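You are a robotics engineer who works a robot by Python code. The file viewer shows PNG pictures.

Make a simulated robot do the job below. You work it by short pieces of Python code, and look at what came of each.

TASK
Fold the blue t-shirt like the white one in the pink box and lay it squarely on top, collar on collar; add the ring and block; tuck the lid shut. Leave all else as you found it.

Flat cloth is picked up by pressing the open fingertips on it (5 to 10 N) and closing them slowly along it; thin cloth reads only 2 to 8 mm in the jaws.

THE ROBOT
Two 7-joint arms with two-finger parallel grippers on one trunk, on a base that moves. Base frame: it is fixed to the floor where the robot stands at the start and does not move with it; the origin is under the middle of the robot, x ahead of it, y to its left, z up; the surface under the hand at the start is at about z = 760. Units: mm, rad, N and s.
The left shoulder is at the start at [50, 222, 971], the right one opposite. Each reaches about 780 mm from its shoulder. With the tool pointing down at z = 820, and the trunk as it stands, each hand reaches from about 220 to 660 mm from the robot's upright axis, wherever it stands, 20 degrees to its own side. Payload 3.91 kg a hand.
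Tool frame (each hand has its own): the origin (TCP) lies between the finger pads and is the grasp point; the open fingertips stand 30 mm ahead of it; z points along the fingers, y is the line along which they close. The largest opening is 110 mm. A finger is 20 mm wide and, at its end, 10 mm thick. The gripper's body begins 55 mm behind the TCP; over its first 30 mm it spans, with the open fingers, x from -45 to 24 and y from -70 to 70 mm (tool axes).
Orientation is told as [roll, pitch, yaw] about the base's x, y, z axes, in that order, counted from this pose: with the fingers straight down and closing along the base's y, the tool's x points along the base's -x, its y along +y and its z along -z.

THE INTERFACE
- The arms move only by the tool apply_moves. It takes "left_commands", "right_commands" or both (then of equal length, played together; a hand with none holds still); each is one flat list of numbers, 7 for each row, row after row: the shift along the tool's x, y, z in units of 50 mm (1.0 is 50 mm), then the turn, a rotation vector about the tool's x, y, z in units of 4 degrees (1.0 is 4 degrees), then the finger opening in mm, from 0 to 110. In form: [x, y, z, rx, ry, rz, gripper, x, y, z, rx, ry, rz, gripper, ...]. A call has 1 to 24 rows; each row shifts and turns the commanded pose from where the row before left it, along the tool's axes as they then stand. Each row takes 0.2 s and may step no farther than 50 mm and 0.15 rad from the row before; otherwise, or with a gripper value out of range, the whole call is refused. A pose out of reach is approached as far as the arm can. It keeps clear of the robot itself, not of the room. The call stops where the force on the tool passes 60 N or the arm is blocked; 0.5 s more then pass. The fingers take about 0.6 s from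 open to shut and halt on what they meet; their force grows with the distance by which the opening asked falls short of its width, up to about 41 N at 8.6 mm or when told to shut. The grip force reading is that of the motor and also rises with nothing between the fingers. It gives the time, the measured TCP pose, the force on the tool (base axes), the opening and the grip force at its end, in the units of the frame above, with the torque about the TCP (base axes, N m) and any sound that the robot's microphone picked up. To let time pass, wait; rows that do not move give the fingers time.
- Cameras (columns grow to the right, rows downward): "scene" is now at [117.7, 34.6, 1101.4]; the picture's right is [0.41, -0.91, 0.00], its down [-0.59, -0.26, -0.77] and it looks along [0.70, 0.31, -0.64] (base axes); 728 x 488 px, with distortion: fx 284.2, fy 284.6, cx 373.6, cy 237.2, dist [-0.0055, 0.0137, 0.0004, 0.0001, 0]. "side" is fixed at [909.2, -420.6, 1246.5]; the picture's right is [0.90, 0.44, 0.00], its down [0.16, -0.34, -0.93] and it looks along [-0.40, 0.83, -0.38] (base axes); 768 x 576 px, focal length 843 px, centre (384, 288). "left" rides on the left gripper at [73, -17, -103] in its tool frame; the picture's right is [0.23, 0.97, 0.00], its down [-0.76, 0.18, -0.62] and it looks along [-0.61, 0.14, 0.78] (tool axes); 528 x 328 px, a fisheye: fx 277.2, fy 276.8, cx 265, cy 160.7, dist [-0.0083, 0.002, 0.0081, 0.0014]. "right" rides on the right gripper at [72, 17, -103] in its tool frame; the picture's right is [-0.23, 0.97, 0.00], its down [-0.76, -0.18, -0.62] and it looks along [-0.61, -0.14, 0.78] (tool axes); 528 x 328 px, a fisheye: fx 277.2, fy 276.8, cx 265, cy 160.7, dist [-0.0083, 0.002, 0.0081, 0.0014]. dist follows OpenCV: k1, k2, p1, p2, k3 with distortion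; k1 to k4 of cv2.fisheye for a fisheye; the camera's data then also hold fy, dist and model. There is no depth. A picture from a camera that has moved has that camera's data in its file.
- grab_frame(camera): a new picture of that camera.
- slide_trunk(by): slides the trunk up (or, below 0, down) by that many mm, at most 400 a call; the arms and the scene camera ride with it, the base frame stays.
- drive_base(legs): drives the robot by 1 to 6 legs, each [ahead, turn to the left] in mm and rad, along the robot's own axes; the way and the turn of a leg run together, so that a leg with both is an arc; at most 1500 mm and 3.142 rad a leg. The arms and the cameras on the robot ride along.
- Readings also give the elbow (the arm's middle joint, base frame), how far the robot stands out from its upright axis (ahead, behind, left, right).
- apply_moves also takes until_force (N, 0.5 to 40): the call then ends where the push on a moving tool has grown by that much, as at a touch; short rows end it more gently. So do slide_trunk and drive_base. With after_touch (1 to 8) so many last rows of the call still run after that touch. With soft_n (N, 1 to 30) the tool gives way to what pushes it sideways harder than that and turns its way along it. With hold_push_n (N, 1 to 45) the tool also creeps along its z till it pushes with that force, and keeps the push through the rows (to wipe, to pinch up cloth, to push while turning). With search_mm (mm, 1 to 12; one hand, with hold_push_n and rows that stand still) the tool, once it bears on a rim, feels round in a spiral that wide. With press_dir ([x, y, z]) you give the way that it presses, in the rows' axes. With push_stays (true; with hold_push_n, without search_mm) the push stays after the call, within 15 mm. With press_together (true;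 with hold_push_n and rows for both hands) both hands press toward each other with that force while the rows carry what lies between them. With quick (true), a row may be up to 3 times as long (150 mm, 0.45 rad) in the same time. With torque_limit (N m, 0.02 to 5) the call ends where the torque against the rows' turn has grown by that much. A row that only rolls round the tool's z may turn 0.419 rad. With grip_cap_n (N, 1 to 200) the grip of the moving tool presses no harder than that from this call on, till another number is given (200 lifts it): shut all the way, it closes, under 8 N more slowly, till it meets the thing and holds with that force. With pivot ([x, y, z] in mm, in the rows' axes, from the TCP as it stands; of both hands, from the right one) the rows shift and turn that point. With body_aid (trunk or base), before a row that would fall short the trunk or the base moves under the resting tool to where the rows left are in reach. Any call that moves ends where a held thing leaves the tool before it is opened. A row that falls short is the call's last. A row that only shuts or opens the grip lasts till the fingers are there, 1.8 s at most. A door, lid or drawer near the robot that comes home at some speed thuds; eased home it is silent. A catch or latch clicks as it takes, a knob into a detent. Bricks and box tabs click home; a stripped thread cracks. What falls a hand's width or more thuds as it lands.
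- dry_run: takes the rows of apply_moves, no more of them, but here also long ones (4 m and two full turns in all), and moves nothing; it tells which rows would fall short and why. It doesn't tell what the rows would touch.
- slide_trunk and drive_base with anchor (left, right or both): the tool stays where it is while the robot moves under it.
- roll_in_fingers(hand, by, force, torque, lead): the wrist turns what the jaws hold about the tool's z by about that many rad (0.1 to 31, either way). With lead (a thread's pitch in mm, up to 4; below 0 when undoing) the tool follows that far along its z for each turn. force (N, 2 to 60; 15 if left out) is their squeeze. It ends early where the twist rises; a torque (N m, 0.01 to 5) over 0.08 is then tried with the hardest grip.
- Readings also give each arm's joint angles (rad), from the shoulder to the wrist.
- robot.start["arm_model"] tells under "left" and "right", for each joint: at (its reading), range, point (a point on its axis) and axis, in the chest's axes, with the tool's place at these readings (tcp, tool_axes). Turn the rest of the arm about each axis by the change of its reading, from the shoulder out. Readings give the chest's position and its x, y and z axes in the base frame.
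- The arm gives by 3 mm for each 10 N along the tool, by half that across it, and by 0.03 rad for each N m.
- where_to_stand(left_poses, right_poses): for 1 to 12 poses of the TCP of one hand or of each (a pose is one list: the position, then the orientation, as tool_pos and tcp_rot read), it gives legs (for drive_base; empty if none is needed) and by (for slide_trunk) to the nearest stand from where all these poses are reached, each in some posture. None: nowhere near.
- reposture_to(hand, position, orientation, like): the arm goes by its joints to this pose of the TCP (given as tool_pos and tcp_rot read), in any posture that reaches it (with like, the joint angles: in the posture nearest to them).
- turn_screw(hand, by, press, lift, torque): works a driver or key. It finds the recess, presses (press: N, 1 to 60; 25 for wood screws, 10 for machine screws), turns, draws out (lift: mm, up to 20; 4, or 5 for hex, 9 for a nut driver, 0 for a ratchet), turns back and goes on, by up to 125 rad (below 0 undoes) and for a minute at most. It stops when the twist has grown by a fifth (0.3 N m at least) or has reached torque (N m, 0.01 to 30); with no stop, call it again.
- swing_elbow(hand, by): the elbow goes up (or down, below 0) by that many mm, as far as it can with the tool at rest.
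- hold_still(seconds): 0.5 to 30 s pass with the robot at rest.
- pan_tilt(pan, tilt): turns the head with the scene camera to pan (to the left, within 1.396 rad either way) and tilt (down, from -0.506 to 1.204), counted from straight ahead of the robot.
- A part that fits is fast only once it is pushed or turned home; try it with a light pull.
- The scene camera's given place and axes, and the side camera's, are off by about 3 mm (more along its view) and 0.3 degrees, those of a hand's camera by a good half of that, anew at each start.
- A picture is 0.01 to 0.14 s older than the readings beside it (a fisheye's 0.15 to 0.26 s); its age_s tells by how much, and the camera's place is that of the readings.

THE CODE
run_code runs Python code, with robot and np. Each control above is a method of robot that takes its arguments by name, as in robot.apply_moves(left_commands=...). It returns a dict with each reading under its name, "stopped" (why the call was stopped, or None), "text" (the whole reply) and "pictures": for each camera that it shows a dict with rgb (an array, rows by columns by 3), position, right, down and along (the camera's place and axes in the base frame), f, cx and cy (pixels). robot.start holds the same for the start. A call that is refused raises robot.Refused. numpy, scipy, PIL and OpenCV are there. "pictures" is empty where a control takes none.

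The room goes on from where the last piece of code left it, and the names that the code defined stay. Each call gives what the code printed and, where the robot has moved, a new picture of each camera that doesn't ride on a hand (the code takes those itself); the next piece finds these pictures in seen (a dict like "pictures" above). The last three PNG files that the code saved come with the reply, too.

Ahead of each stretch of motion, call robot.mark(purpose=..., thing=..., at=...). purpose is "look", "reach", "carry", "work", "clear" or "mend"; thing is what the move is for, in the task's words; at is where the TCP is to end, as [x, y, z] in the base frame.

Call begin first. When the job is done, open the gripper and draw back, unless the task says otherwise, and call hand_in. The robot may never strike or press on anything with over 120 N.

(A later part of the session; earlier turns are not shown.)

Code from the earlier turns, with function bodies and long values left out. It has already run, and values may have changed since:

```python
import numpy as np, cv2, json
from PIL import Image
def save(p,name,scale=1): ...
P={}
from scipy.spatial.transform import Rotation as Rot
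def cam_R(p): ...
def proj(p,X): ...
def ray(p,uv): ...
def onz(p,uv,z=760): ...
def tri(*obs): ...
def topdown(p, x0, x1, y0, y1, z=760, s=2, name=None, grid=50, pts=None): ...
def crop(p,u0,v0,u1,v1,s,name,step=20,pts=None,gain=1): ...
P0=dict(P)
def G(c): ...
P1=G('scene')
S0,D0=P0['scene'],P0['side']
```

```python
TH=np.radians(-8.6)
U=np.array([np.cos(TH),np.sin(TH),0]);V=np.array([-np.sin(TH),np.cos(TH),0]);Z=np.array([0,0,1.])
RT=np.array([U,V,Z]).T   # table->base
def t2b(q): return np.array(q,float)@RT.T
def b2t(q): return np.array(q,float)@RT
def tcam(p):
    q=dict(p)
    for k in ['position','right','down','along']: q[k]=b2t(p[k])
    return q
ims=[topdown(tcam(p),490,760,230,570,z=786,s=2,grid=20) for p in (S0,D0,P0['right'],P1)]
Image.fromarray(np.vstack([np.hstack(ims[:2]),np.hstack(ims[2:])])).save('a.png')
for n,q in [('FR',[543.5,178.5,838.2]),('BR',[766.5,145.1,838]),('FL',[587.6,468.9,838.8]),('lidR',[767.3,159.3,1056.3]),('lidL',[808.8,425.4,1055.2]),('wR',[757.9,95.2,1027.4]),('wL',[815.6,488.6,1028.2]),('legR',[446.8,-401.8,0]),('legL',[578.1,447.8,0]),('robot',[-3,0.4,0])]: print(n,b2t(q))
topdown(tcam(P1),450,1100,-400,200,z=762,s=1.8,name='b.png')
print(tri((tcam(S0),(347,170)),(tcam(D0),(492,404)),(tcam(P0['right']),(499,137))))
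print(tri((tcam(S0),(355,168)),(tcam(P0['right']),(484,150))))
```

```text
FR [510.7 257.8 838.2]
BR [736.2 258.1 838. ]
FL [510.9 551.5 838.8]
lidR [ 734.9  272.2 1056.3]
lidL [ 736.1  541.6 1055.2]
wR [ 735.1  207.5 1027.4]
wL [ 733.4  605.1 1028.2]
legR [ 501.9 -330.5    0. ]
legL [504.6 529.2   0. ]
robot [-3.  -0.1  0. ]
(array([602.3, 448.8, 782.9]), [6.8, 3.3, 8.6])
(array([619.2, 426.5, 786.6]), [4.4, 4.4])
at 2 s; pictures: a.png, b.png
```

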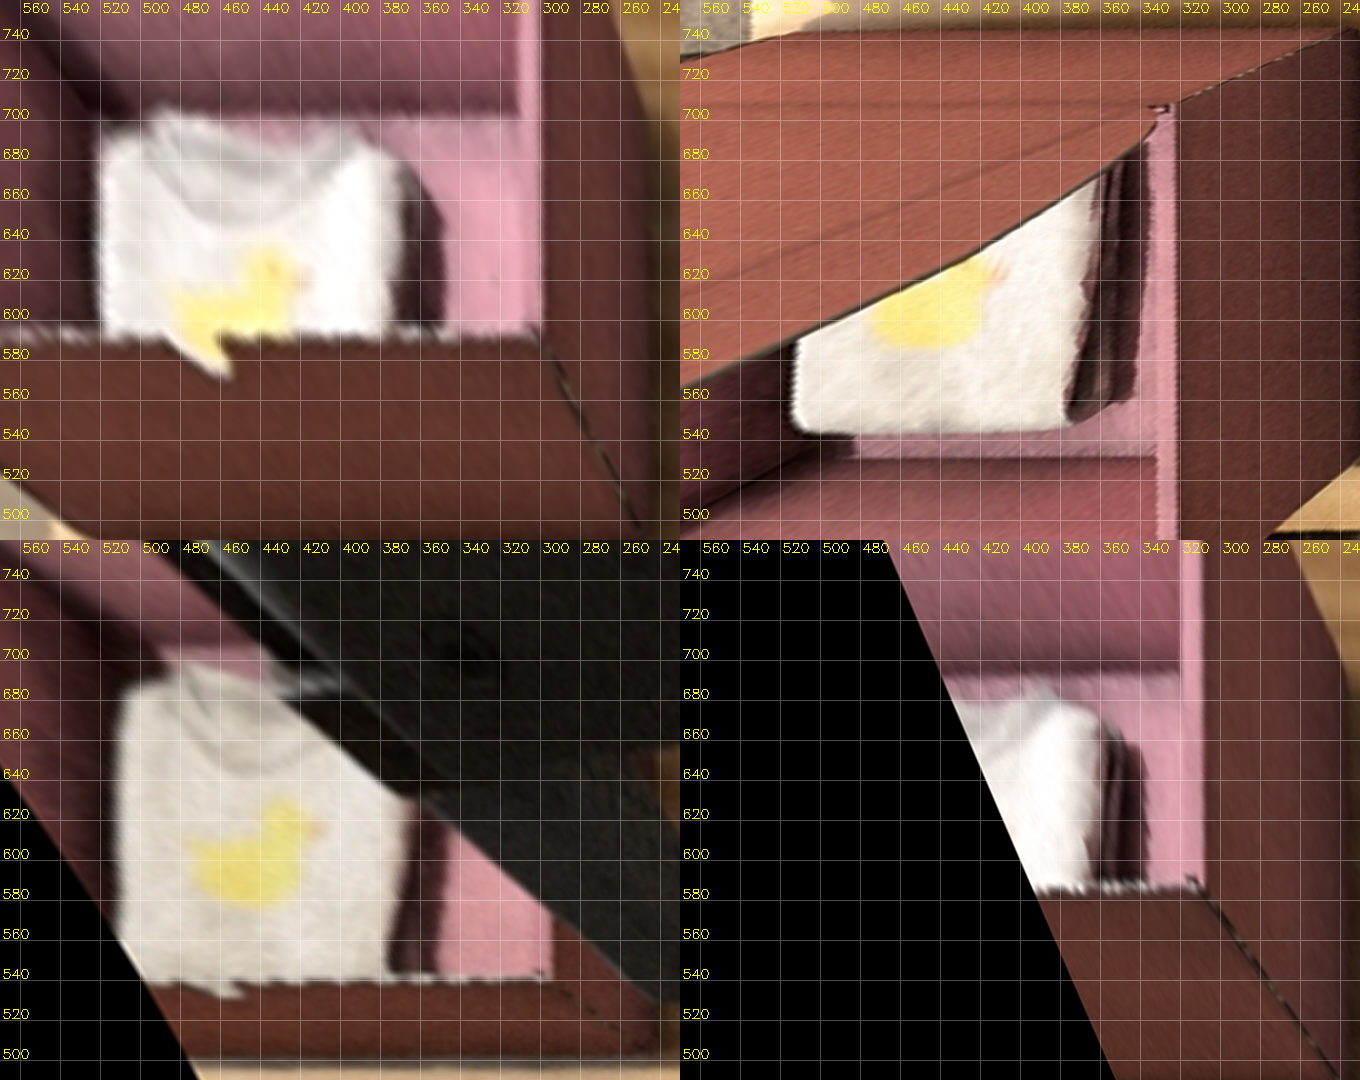

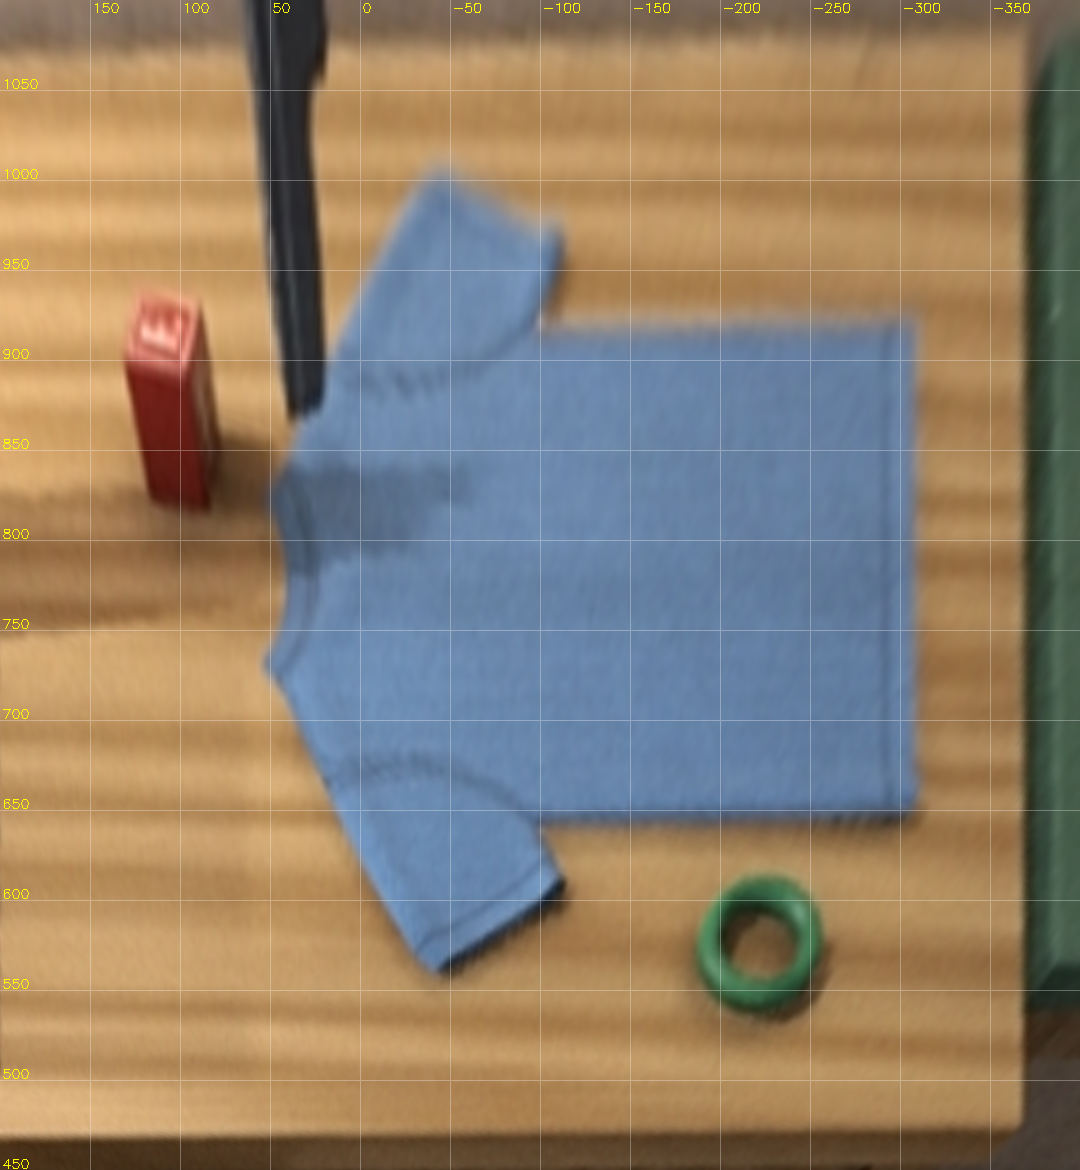

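```python
R0=np.diag([-1.,1,-1])
def rpy2R(e): return Rot.from_euler('xyz',e).as_matrix()@R0
def R2rpy(R): return Rot.from_matrix(R@R0.T).as_euler('xyz')
def rx(a): return Rot.from_euler('x',a,degrees=True).as_matrix()
def ry(a): return Rot.from_euler('y',a,degrees=True).as_matrix()
def rz(a): return Rot.from_euler('z',a,degrees=True).as_matrix()
# orientation in table axes: yaw about z first, then lean (fwd>0: fingers point away from the robot)
def ori(yaw=0,fwd=0,side=0): return RT@rx(side)@ry(-fwd)@rz(yaw)@R0
def pose(tip,R): 
    p=t2b(tip)-30*R[:,2]; return [float(x) for x in list(p)+list(R2rpy(R))]
for f in (0,20,35,45):
    L=[pose([985,-65,765],ori(0,f)),pose([720,-65,775],ori(0,f))]
    Rr=[pose([905,-290,765],ori(0,f)),pose([800,-290,775],ori(0,f))]
    w=robot.where_to_stand(left_poses=L,right_poses=Rr)
    print(f,w['text'] if isinstance(w,dict) and 'text' in w else w)
```

```text
0 legs: None
by: None
20 legs: None
by: None
35 legs: [[0.0, -0.244], [309.2, 0.0], [0.0, -0.017]]
by: 0.0
45 legs: [[0.0, -0.244], [309.2, 0.0], [0.0, -0.279]]
by: -100.0
at 2 s; pictures: scene, side
```

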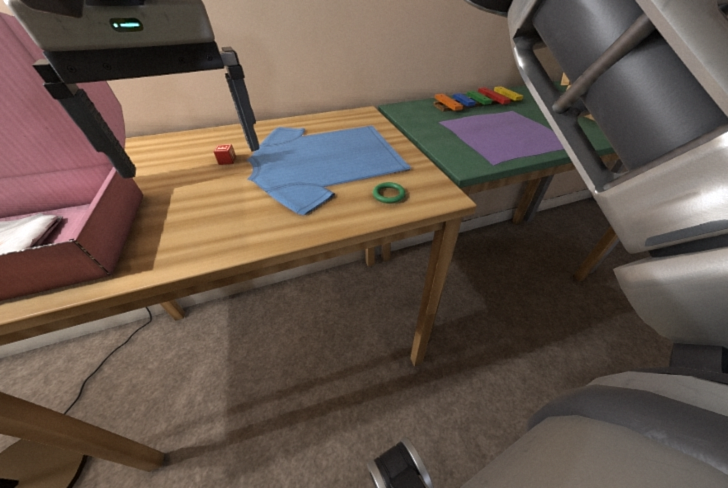

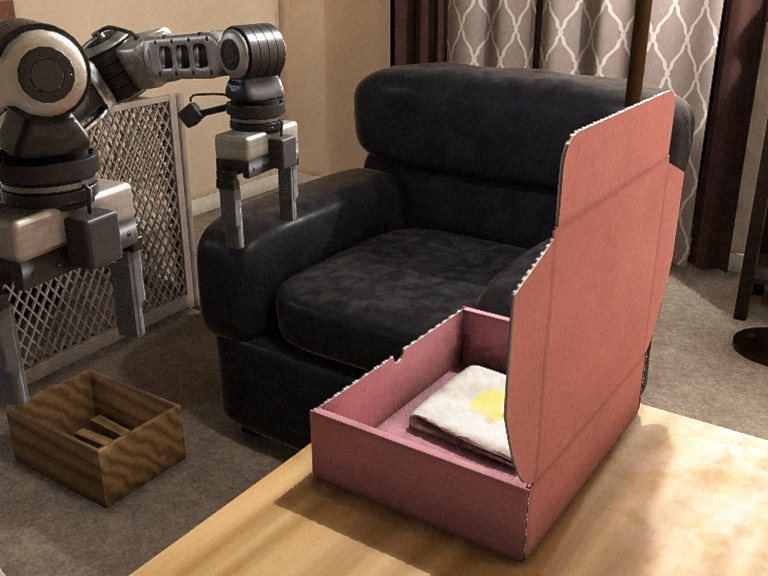

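```python
robot.mark(purpose="look",thing="table",at=[453,-5,978])
r=robot.pan_tilt(pan=-0.15,tilt=1.2)
P2=G('scene');print({k:v for k,v in P2.items() if k!='rgb'})
save(P2,'scene.png',2)
topdown(P2,-300,700,-500,600,z=100,s=1,name='a.png')
```

```text
{'position': array([  95.4,   -8.5, 1065.2]), 'right': array([-0.2, -1. ,  0. ]), 'down': array([-0.9,  0.1, -0.4]), 'along': array([ 0.4, -0.1, -0.9]), 'f': 284.2, 'cx': 373.6, 'cy': 237.2, 'fy': 284.6, 'dist': array([-0.,  0.,  0.,  0.,  0.]), 'model': 'radial', 'age_s': 0.056}
at 3 s; pictures: scene, side, scene.png, a.png
```

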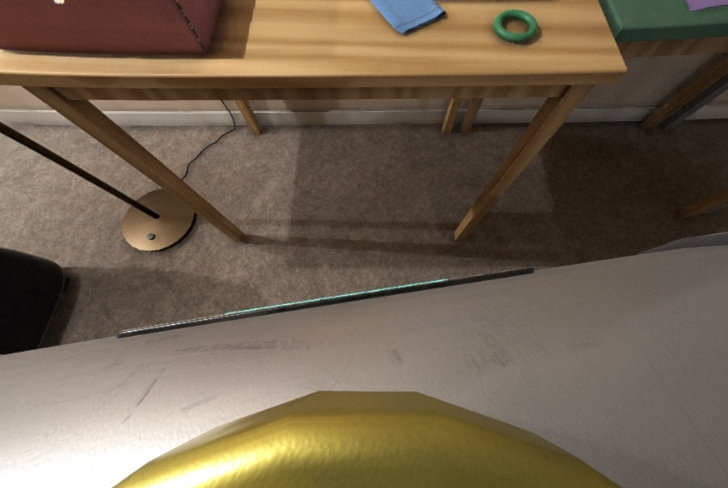

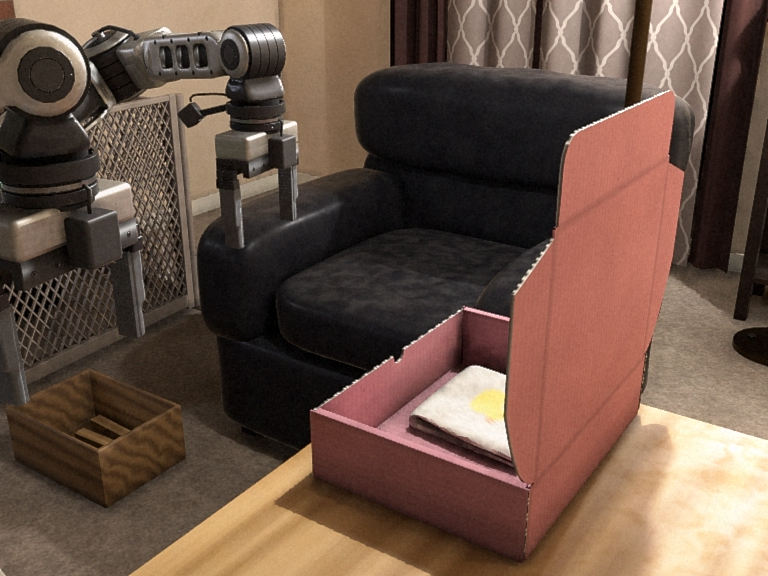

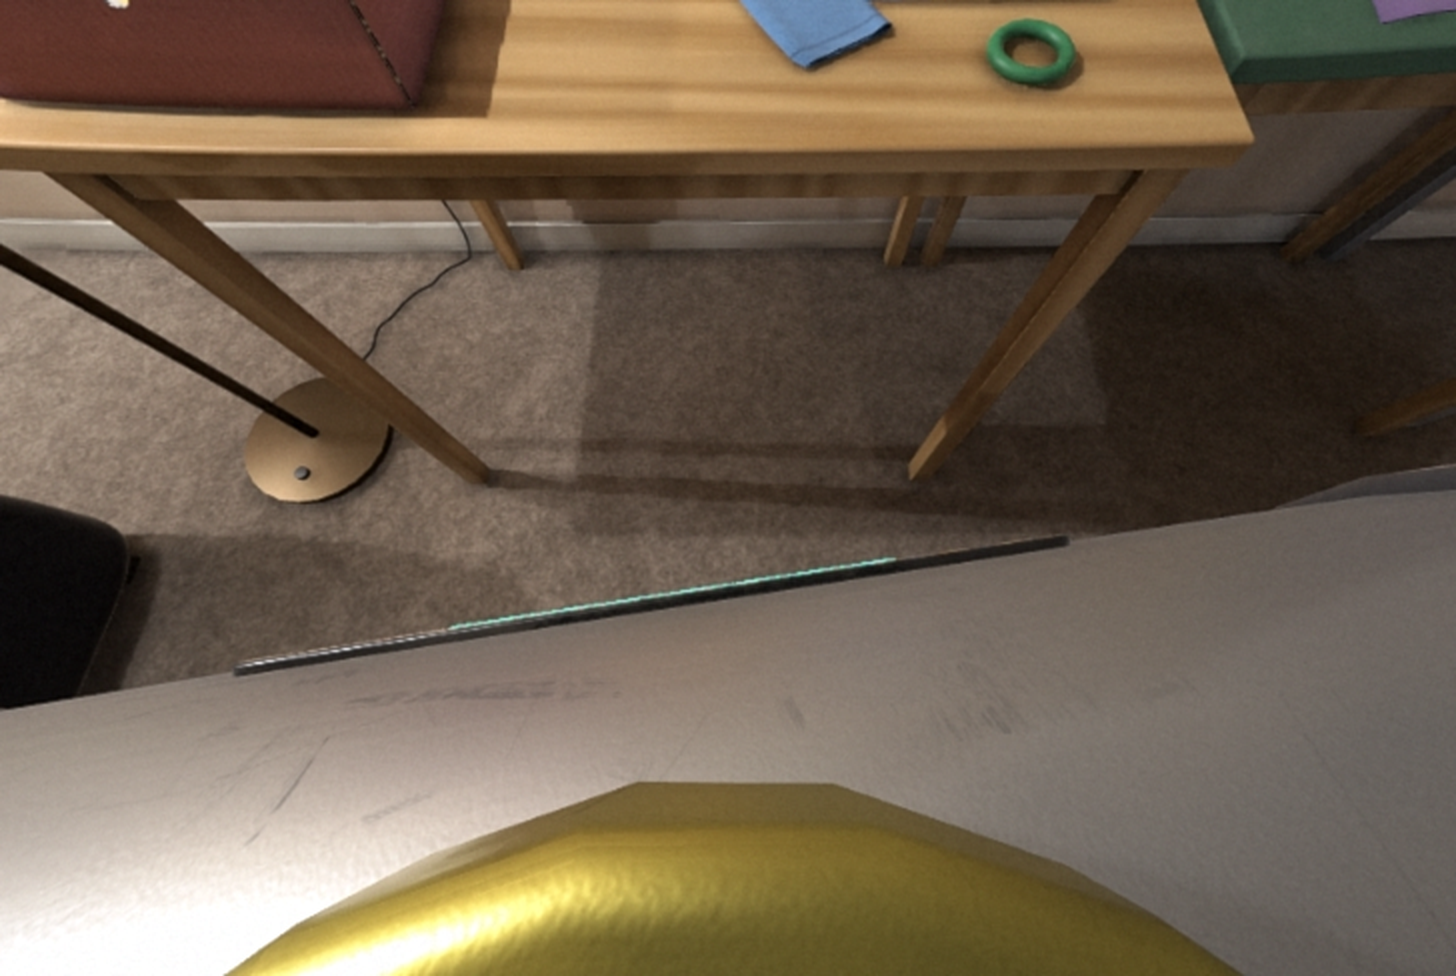

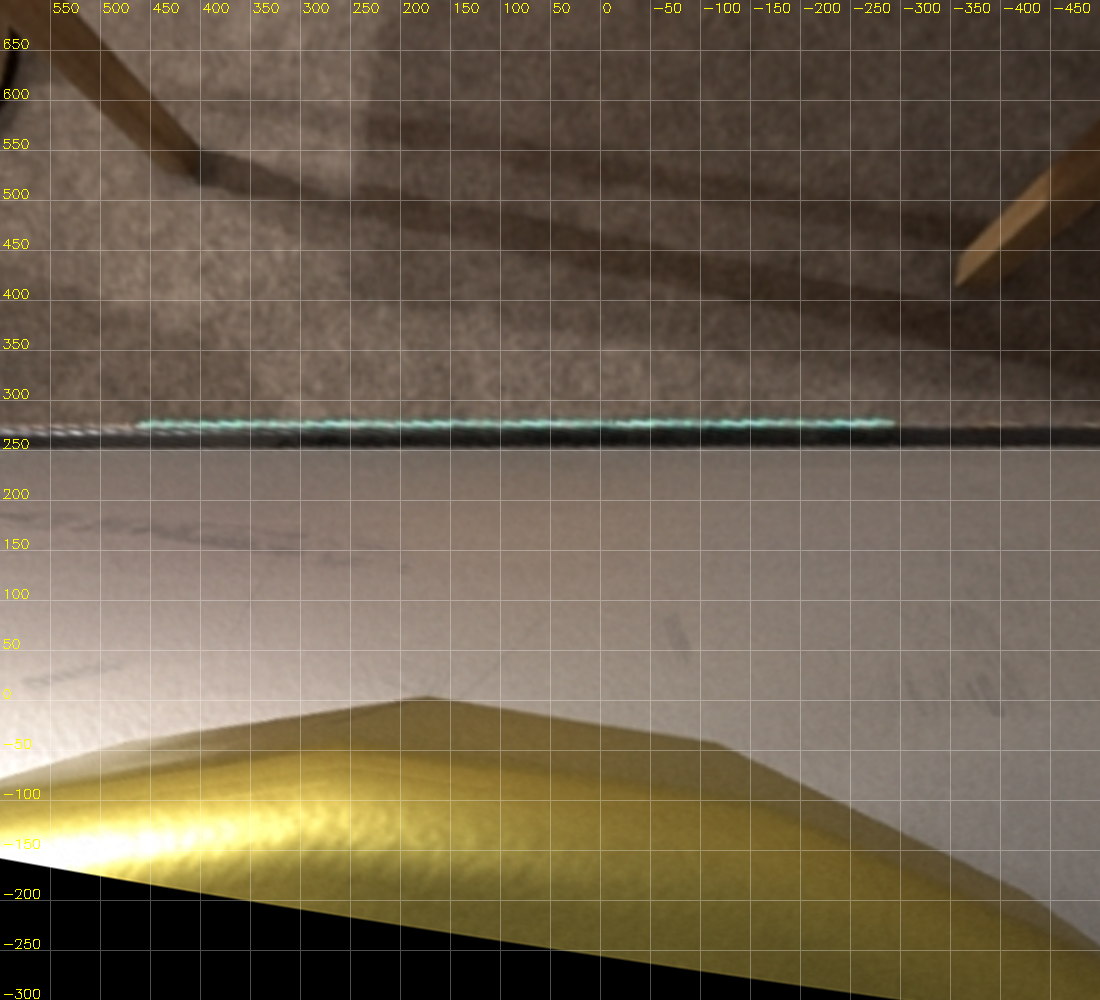

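```python
crop(S0,300,455,390,488,10,'a.png',step=10,gain=1.6)
crop(P1,350,430,450,488,10,'b.png',step=10,gain=1.6)
print(onz(P2,[(456,240),(245,243)],0), b2t(onz(P2,[(456,240),(245,243)],0)))
```

```text
[[ 445.1 -396.1    0. ]
 [ 559.8  440.3    0. ]] [[ 499.3 -325.1    0. ]
 [ 487.7  519.1    0. ]]
at 3 s; pictures: a.png, b.png
```

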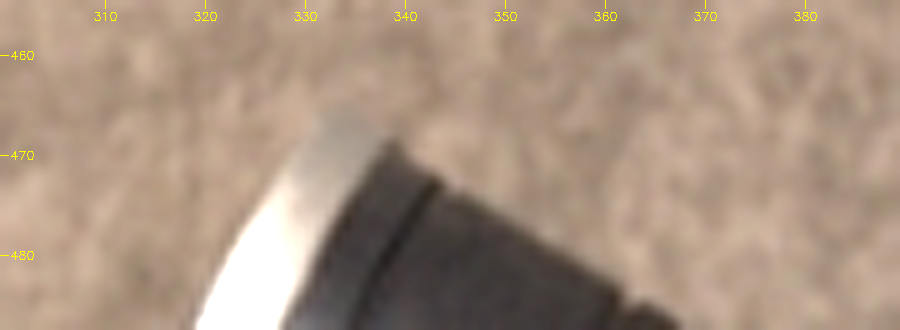

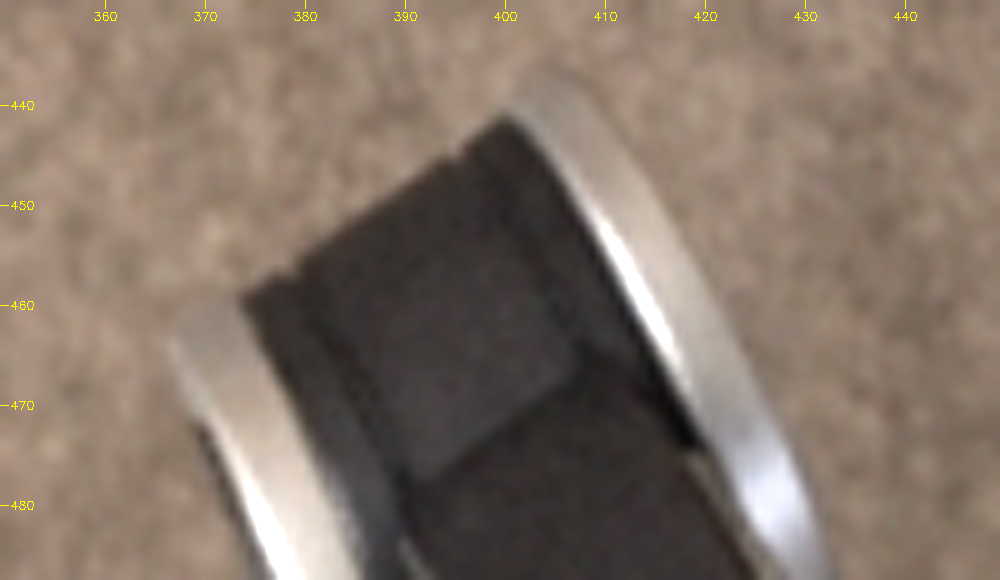

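```python
print(tri((S0,(338.5,468.5)),(P1,(373.8,459.5))))
print(tri((S0,(344,472.5)),(P1,(379.5,457))))
print(tri((S0,(362,484.5)),(P1,(395.5,445.5))))
AM=robot.start['arm_model']
def fk(hand,q,full=False):
    m=AM[hand];R=np.eye(3);t=np.zeros(3);pts=[];axs=[]
    for i in range(7):
        a=np.array(m['axis'][i],float);a/=np.linalg.norm(a);p=np.array(m['point'][i],float)
        pts.append(R@p+t);axs.append(R@a)
        Ri=Rot.from_rotvec(a*(q[i]-m['at'][i])).as_matrix()
        t=R@(p-Ri@p)+t;R=R@Ri
    T=R@np.array(m['tcp'])+t;A=R@np.array(m['tool_axes']).T
    return (T,A,np.array(pts),np.array(axs)) if full else (T,A)
def ik(hand,p,R,q0,it=150):
    q=np.array(q0,float);rg=np.array(AM[hand]['range']);lo=rg[:,0]+.05;hi=rg[:,1]-.05
    for _ in range(it):
        T,A,pts,axs=fk(hand,q,True)
        e=np.r_[(p-T)/300,Rot.from_matrix(R@A.T).as_rotvec()]
        if np.linalg.norm(e)<1e-3:break
        J=np.vstack([np.cross(axs,T-pts).T/300,axs.T])
        W=np.ones(7)
        dq=J.T@np.linalg.solve(J@J.T+0.003*np.eye(6),e)
        bl=((q<=lo+1e-6)&(dq<0))|((q>=hi-1e-6)&(dq>0))
        if bl.any():
            J=J*(~bl);dq=J.T@np.linalg.solve(J@J.T+0.003*np.eye(6),e)
        dq*=min(1,0.25/max(np.abs(dq).max(),1e-9));q=np.clip(q+dq,lo,hi)
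    return q,np.linalg.norm(e[:3])*300,np.degrees(np.linalg.norm(e[3:]))
for h in('left','right'):
    T,A,pts,axs=fk(h,AM[h]['at'],True);print(pts, np.linalg.norm(pts[3]-pts[1]),np.linalg.norm(pts[5]-pts[3]),np.linalg.norm(T-pts[5]))
    q=np.array(AM[h]['at']);q[3]=0.1;T,A,pts,axs=fk(h,q,True);print('max sh-wr',np.linalg.norm(pts[5]-pts[1]))
```

```text
(array([  73. ,  -16.1, 1401.6]), [3.0, 3.0])
(array([  73.4,  -10.8, 1403.1]), [2.8, 2.8])
(array([  73.3,    5.9, 1405.1]), [3.2, 3.2])
[[ 50.  157.8   0. ]
 [ 50.  222.2   0. ]
 [ 47.8 305.   33.5]
 [ 62.2 496.7 116.1]
 [153.8 484.6 135. ]
 [338.  421.8 157.1]
 [337.9 421.8 102.1]] 298.29230630373286 288.7155174215615 190.00010526312875
max sh-wr 586.9112898968625
[[  50.  -157.8    0. ]
 [  50.  -222.2    0. ]
 [ 125.2 -236.1   46. ]
 [ 304.9 -249.   152.5]
 [ 362.4 -177.2  173.5]
 [ 453.5   -5.4  196.8]
 [ 453.5   -5.4  141.8]] 298.24235111734214 288.76531993991244 190.00002631578766
max sh-wr 586.9117973172994
at 3 s; pictures: none, as the robot has not moved
```

```python
for z in (60,100,150): print(z,onz(P1,[(406,436),(432,488),(366,462)],z),onz(S0,[(331,465),(319,488)],z))
def inchest(stand,p,R):
    u,v,hd,dz=stand; C=RT@rz(hd); o=t2b([u,v,971.5+dz])
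    return C.T@(p-o),C.T@R
def reach(hand,stand,tip,R):
    p=t2b(tip)-30*R[:,2];pc,Rc=inchest(stand,p,R)
    w=pc-190*Rc[:,2];sh=np.array([50,222.2 if hand=='left' else -222.2,0])
    return np.linalg.norm(w-sh)
for st in [(310,-30,0,0),(320,-30,0,0),(320,-30,-6,0),(320,-30,0,-30),(320,-30,0,60)]:
    print(st)
    for f in (0,20,30,35,45):
        print(' ',f,[round(reach('left',st,t,ori(0,f))) for t in ([985,-55,765],[960,-55,765],[900,-10,765])],[round(reach('right',st,t,ori(0,f))) for t in ([905,-285,765],)])
```

```text
60 [[ 261.8 -233.3   60. ]
 [ 129.2 -230.8   60. ]
 [ 264.8  -97.2   60. ]] [[260.5 234.   60. ]
 [204.  238.8  60. ]]
100 [[ 256.  -225.8  100. ]
 [ 128.6 -223.5  100. ]
 [ 258.9  -94.9  100. ]] [[255.  226.3 100. ]
 [200.7 231.  100. ]]
150 [[ 248.9 -216.5  150. ]
 [ 127.8 -214.2  150. ]
 [ 251.6  -92.2  150. ]] [[248.2 216.8 150. ]
 [196.5 221.2 150. ]]
(310, -30, 0, 0)
  0 [672, 649, 577] [546]
  20 [603, 580, 507] [471]
  30 [571, 549, 475] [437]
  35 [557, 535, 461] [421]
  45 [533, 511, 437] [394]
(320, -30, 0, 0)
  0 [663, 640, 567] [536]
  20 [594, 571, 498] [461]
  30 [562, 540, 466] [427]
  35 [548, 526, 452] [411]
  45 [524, 502, 429] [384]
(320, -30, -6, 0)
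  0 [639, 616, 544] [559]
  20 [570, 548, 474] [484]
  30 [539, 517, 443] [450]
  35 [525, 503, 429] [434]
  45 [501, 479, 406] [407]
(320, -30, 0, -30)
  0 [664, 641, 569] [538]
  20 [594, 572, 499] [462]
  30 [562, 540, 466] [426]
  35 [548, 526, 452] [410]
  45 [522, 500, 426] [381]
(320, -30, 0, 60)
  0 [664, 641, 569] [538]
  20 [597, 574, 501] [465]
  30 [567, 545, 472] [433]
  35 [555, 533, 460] [419]
  45 [533, 512, 440] [397]
at 3 s; pictures: none, as the robot has not moved
```

```python
from scipy.optimize import least_squares
def roll(p,legs):
    x,y,h=p;out=[]
    for L,a in legs:
        for i in range(50):
            x+=L/50*np.cos(h+a/100);y+=L/50*np.sin(h+a/100);h+=a/50;out.append((x,y,h))
    return np.array(out)
p0=(-3,0,np.radians(8.55))
def res(w):
    e=roll(p0,[(w[0],w[1]),(w[0],w[2])])[-1];return [e[0]-185,e[1]+32,e[2]*300]
w=least_squares(res,[100,-.5,.4]).x;legs=[[float(w[0]),float(w[1])],[float(w[0]),float(w[2])]];print(legs)
tr=roll(p0,legs)
wh=np.array([[x+262*np.cos(h)+232*np.sin(h),y+262*np.sin(h)-232*np.cos(h)] for x,y,h in tr])
print('wheel-leg',np.linalg.norm(wh-[502,-328],axis=1).min())
lh=np.array([[x+338*np.cos(h)-422*np.sin(h),y+338*np.sin(h)+422*np.cos(h)] for x,y,h in tr]);print('left hand max u',lh[:,0].max())
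print('crate',b2t(onz(D0,[(105,505),(185,458),(10,455)],0)))
def show(r):
    print('t',r['time_s'],'stopped',r['stopped'])
    for h in('left','right'):
        R=rpy2R(r[h+'_tcp_rot']);p=np.array(r[h+'_tool_pos'])
        print(h,'tip',b2t(p+30*R[:,2]),'z',np.round(b2t(R[:,2]),2).tolist(),'y',np.round(b2t(R[:,1]),2).tolist(),'F',b2t(r[h+'_wrist_force']),'gap',r[h+'_finger_gap'],'gf',r[h+'_grasp_force'],'elb',b2t(r[h+'_elbow']))
    x,y,hd=r['robot x, y, heading'];print('stand',b2t([x,y,0])[:2],round(np.degrees(hd-TH),2),'chest z',r['chest position'][2])
    for l in r['text'].split('\n'):
        if any(k in l.lower() for k in('sound','heard','click','thud','short','note')):print(l)
robot.mark(purpose="reach",thing="blue t-shirt",at=[float(x) for x in t2b([638,-37,978])])
robot.pan_tilt(pan=-0.2,tilt=0.72)
r=robot.drive_base(legs=legs);show(r)
PL1=G('left');PR1=G('right');PS1=G('scene')
save(PL1,'left.png',2);save(PR1,'right.png',2)
```

```text
[[96.38648855653204, -0.5608058705906305], [96.38648855653204, 0.41158021954511476]]
wheel-leg 84.38601779915908
left hand max u 569.9096336634491
crate [[-536.2  724.5    0. ]
 [-526.6  972.8    0. ]
 [-917.1  722.5    0. ]]
t 7.6 stopped None
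left tip [526.1 390.9 908.4] z [0.0, 0.0, -1.0] y [-0.0, 1.0, 0.0] F [0.4 0.1 0.8] gap 110.0 gf 0.0 elb [ 250.2  465.6 1088. ]
right tip [642.  -36.4 948.8] z [0.0, 0.0, -1.0] y [-0.0, 1.0, 0.0] F [-1.5  0.3  1.7] gap 110.0 gf 0.1 elb [ 494.5 -280.2 1124. ]
stand [186.3 -35.4] 0.01 chest z 971.5
at 8 s; pictures: scene, side, left.png, right.png
```

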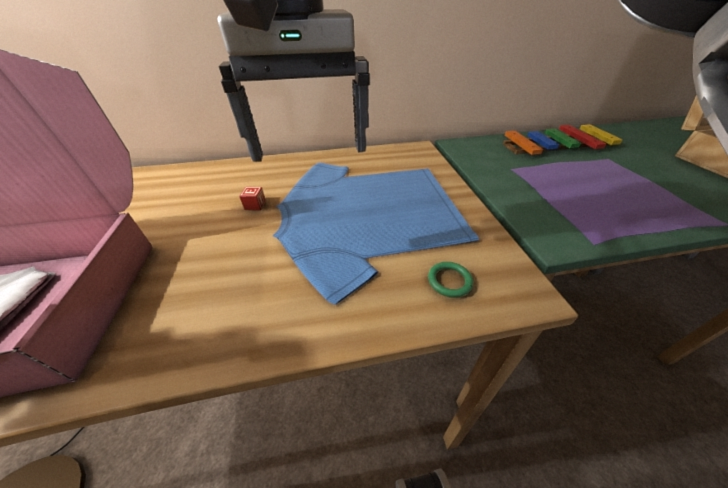

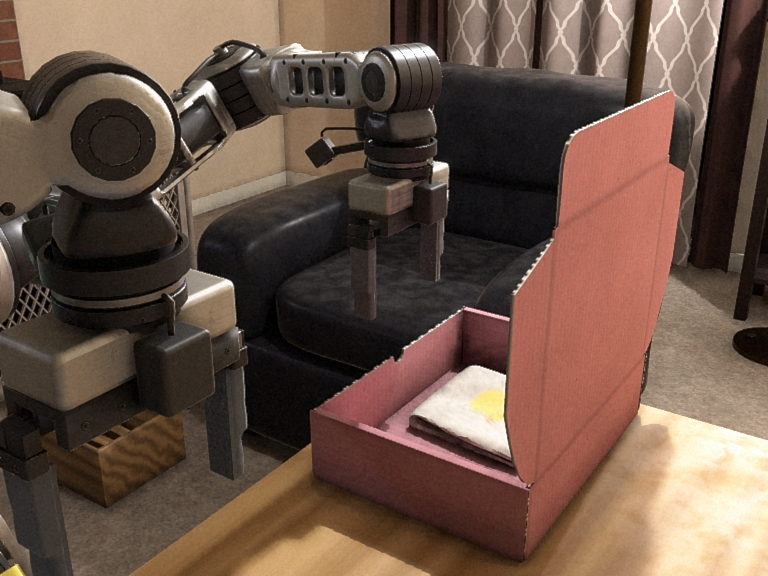

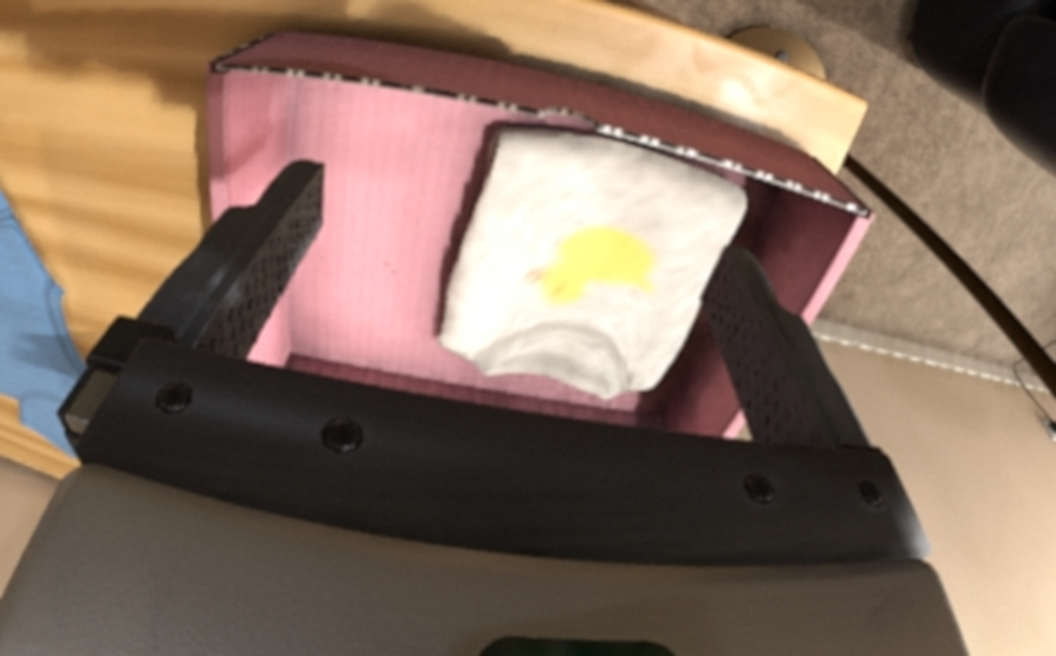

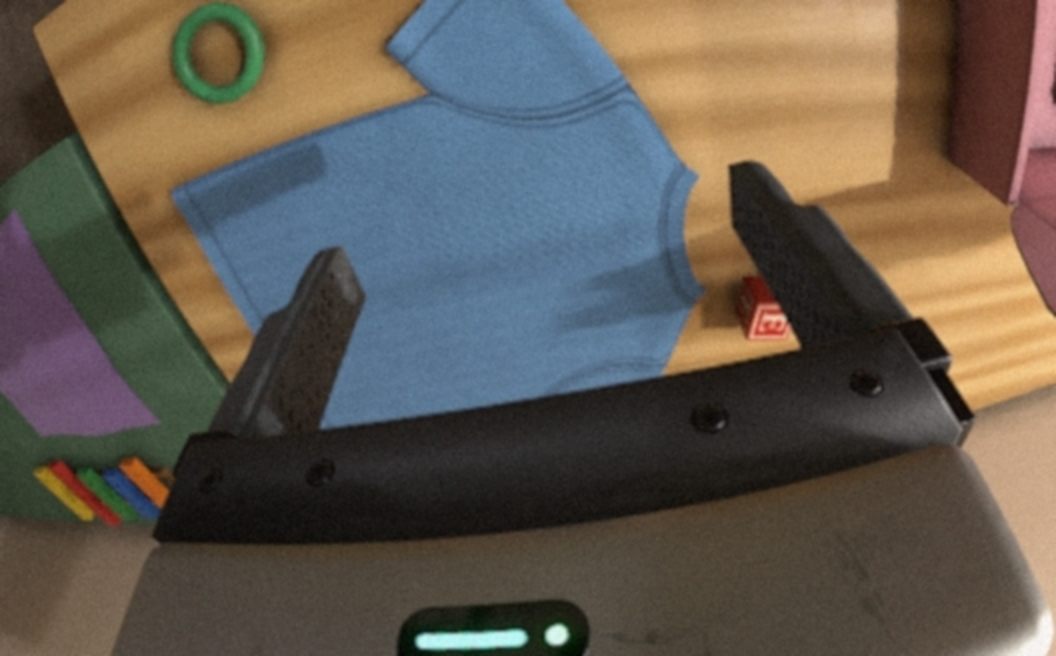

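```python
a=topdown(tcam(PL1),490,760,230,570,z=784,s=3,grid=20);Image.fromarray(a).save('a.png')
T=tcam
print('hem near',tri((T(P1),(410.5,168)),(T(PS1),(480,240.5)),(T(PR1),(86,96))))
print('neck near',tri((T(P1),(247,178.5)),(T(PS1),(274,236)),(T(PR1),(348.5,87.5))))
print('neck far',tri((T(P1),(247,159)),(T(PS1),(278,205)),(T(PR1),(352,146))))
print('armpit',tri((T(P1),(324,186.5)),(T(PS1),(366,257)),(T(PR1),(214,47))))
print('table corner',tri((T(P1),(476,205)),(T(PS1),(577,316)),(T(PR1),(17,15))))
print('white neck L',tri((T(S0),(355,152)),(T(PL1),(304,198)),(T(P0['right']),(489,181))))
print('duck beak',tri((T(D0),(489,420)),(T(PL1),(266,137.5)),(T(P0['right']),(480.5,150))))
print('box FR',tri((T(D0),(310.5,410)),(T(PL1),(105,32))))
print('box FL',tri((T(D0),(464,306.5)),(T(PL1),(437,106))))
ims=[topdown(tcam(p),500,1050,-380,150,z=765,s=1.4) for p in (PS1,PR1)]
Image.fromarray(np.hstack(ims)).save('b.png')
crop(G('side'),390,350,530,490,8,'c.png',gain=1.3)
```

```text
hem near (array([ 641.2, -303.4,  764.8]), [2.1, 2.5, 2.1])
neck near (array([723.7,  52.9, 765.3]), [1.1, 1.6, 0.5])
neck far (array([816.6,  50.5, 767. ]), [0.3, 1.6, 1.8])
armpit (array([637.4, -98.6, 764.7]), [0.2, 2.0, 2.1])
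table corner (array([ 476.8, -368.3,  757.5]), [1.9, 1.2, 1.4])
white neck L (array([703.6, 487.7, 783. ]), [3.2, 1.8, 4.3])
duck beak (array([620. , 414.8, 783.8]), [0.2, 1.5, 1.3])
box FR (array([512.5, 255.6, 837.2]), [1.3, 1.3])
box FL (array([511.3, 551.5, 838.5]), [0.9, 0.9])
at 8 s; pictures: a.png, b.png, c.png
```

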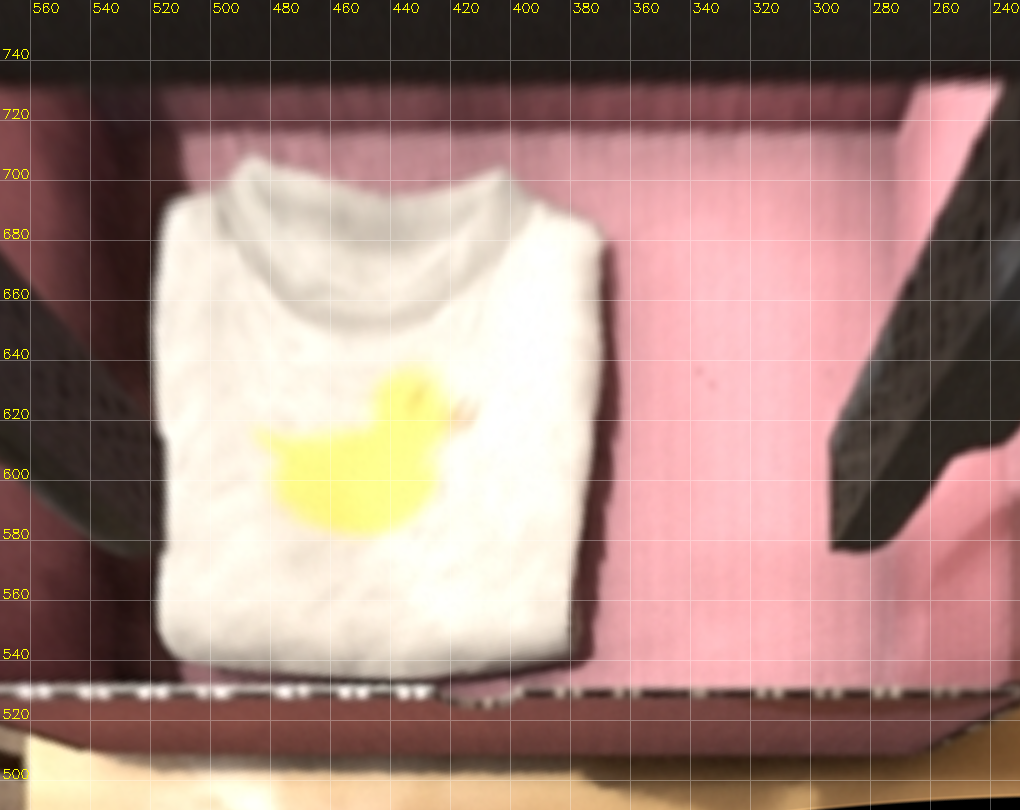

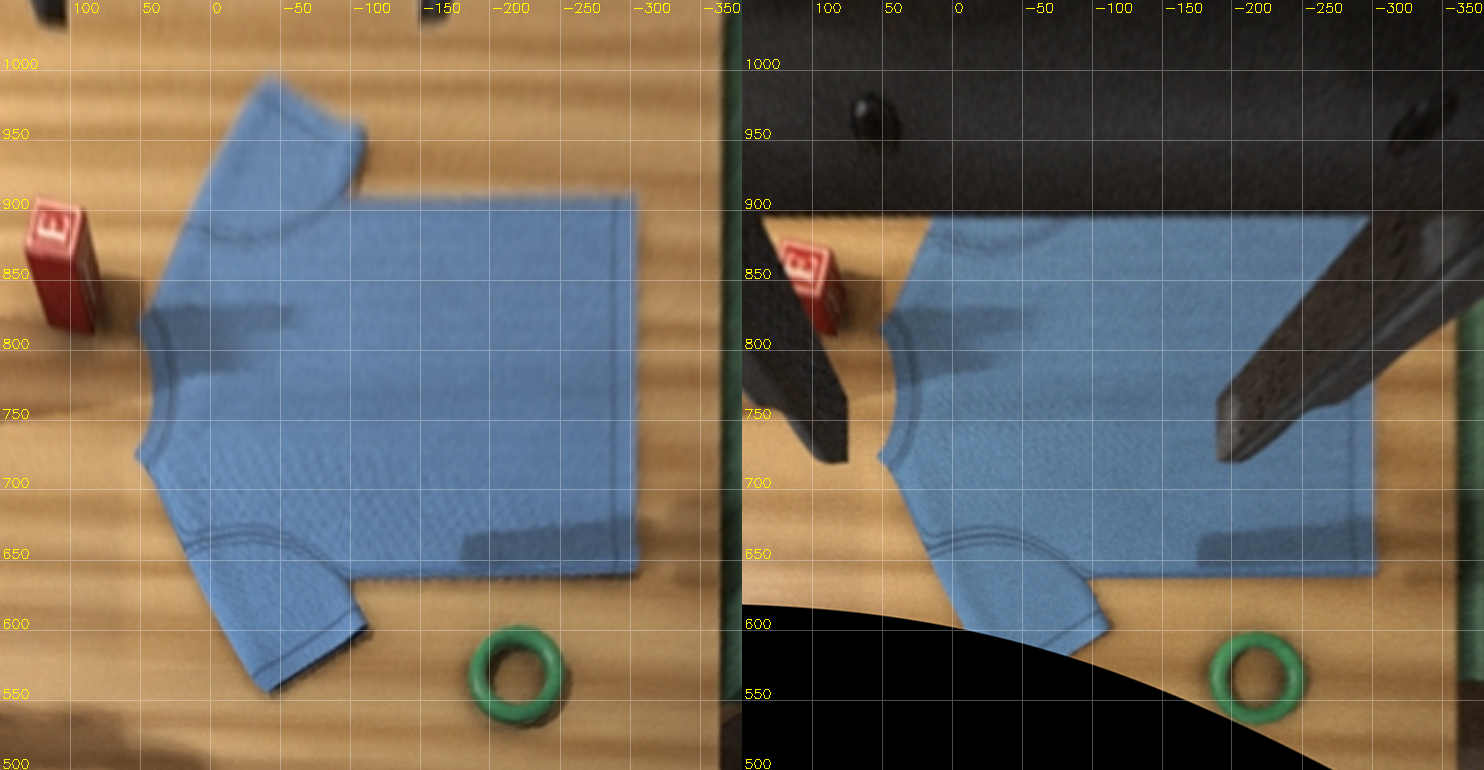

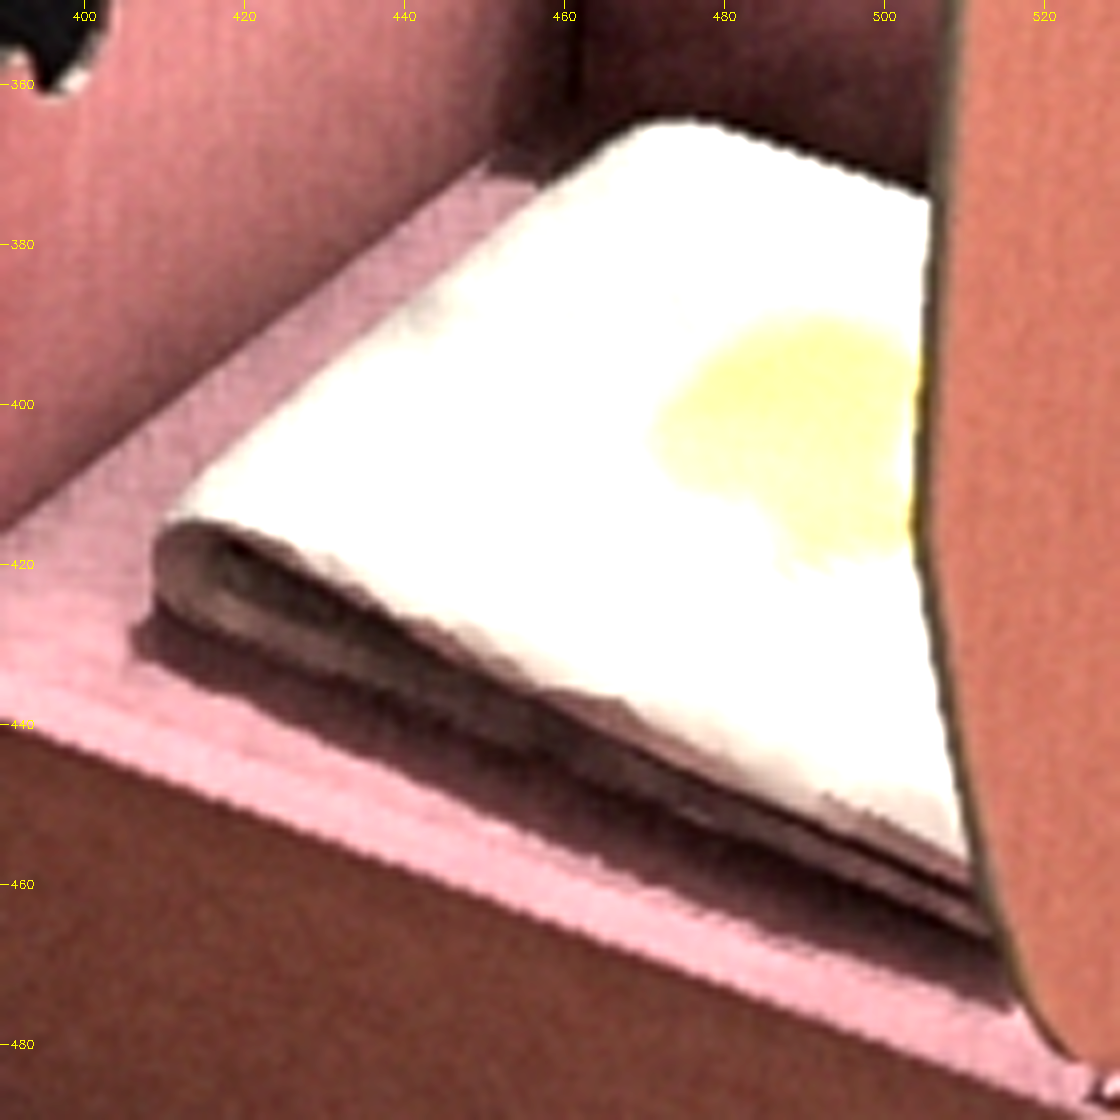

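```python
robot.mark(purpose="reach",thing="blue t-shirt",at=[float(x) for x in t2b([768,-36,978])])
r=robot.drive_base(legs=[[127.0,0.0]]);show(r);LAST=r
def ori(yaw=0,lu=0,lv=0): return RT@Rot.from_rotvec(np.radians([lv,-lu,0])).as_matrix()@rz(yaw)@R0
def cur(h,r=None):
    r=r or LAST; return np.array(r[h+'_tool_pos'],float),rpy2R(r[h+'_tcp_rot'])
def curtip(h,r=None):
    p,R=cur(h,r);return b2t(p+30*R[:,2])
def torows(h,poses,start=None):
    p0,Ra=start or cur(h);out=[]
    for tip,R,g in poses:
        p=t2b(tip)-30*R[:,2]
        out+=list(Ra.T@(p-p0)/50)+list(Rot.from_matrix(Ra.T@R).as_rotvec()/np.radians(4))+[float(np.clip(g,0,110))]
        p0,Ra=p,R
    return [float(x) for x in out]
def ease(n,a=0.25):
    t=np.arange(1,n+1)/n;v=1/(1-a)
    return np.where(t<a,v*t*t/(2*a),np.where(t>1-a,1-v*(1-t)**2/(2*a),v*(t-a/2)))
def bez(pts,s):
    P=[np.array(p,float) for p in pts]
    while len(P)>1:P=[(1-s)*a+s*b for a,b in zip(P[:-1],P[1:])]
    return P[0]
def slerp(Ra,Rb,s): return Ra@Rot.from_rotvec(s*Rot.from_matrix(Ra.T@Rb).as_rotvec()).as_matrix()
def glide(h,via,Rb,gb,n,g0=None,rs=(0,1),start=None):
    p,Ra=start or cur(h);t0=b2t(p+30*Ra[:,2]);g0=LAST[h+'_finger_gap'] if g0 is None else g0
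    ss=np.linspace(0,1,200);C=np.array([bez([t0]+list(via),s) for s in ss]);L=np.r_[0,np.cumsum(np.linalg.norm(np.diff(C,axis=0),axis=1))]+ss*1e-3
    out=[]
    for e in ease(n):
        s=np.interp(e*L[-1],L,ss);k=np.clip((e-rs[0])/(rs[1]-rs[0]),0,1)
        out.append((bez([t0]+list(via),s),slerp(Ra,Rb,k),g0+(gb-g0)*min(1,e*1.3)))
    return out
def stepinfo(rows):
    a=np.array(rows).reshape(-1,7);return round(np.linalg.norm(a[:,:3],axis=1).max()*50,1),round(np.radians(4)*np.linalg.norm(a[:,3:6],axis=1).max(),3)
def args(L=None,R=None):
    kw={}
    if L is not None: kw['left_commands']=torows('left',L)
    if R is not None: kw['right_commands']=torows('right',R)
    return kw
def dry(L=None,R=None):
    kw=args(L,R);print({k:stepinfo(v) for k,v in kw.items()});d=robot.dry_run(**kw);print(d['text']);return d
def go(L=None,R=None,quiet=False,**k):
    global LAST
    LAST=robot.apply_moves(**args(L,R),**k)
    if not quiet or LAST['stopped']:show(LAST)
    return LAST
def mark(p,thing,tip): robot.mark(purpose=p,thing=thing,at=[float(x) for x in t2b(tip)+[0,0,30]])
nS=np.array([0.839,0.544,0])
gL=np.array([571,-66,0])+nS*21;gR=np.array([638+21,-287,0])
Lp=glide('left',[[600,150,900],[gL[0],gL[1]+10,880],[gL[0],gL[1],800]],ori(-57),30,18)
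Rp=glide('right',[[720,-200,920],[gR[0],gR[1],880],[gR[0],gR[1],800]],ori(90),30,18)
dry(Lp,Rp)
PS2=G('scene');topdown(tcam(PS2),500,1050,-380,150,z=765,s=2,name='a.png');
```

```text
t 9.0 stopped None
left tip [653.2 390.7 908.3] z [-0.0, -0.0, -1.0] y [-0.0, 1.0, 0.0] F [-0.7 -0.1  1.3] gap 110.0 gf 0.0 elb [ 377.6  465.7 1088. ]
right tip [768.2 -36.7 948.6] z [-0.0, -0.0, -1.0] y [-0.0, 1.0, -0.0] F [ 0.5 -1.8 -1. ] gap 110.0 gf 0.1 elb [ 619.9 -280.5 1124. ]
stand [315.8 -30. ] 0.29 chest z 971.5
{'left_commands': (np.float64(35.8), np.float64(0.074)), 'right_commands': (np.float64(24.8), np.float64(0.116))}
left hand would fall short: row 13, 14, 15, 16, 17 (row 13: joint 2 at its end (1 is at the shoulder); short by 36.0 mm and 0.07 rad; another posture of the arm reaches the last pose; with body_aid the robot looks for a place from which the rows are in reach)
right hand would fall short: row 12, 13, 14, 15, 16, 17 (row 12: joint 6, 7 at its end (1 is at the shoulder); short by 17.0 mm and 0.087 rad; another posture of the arm reaches the last pose; with body_aid the robot looks for a place from which the rows are in reach)
at 9 s; pictures: scene, side, a.png
```

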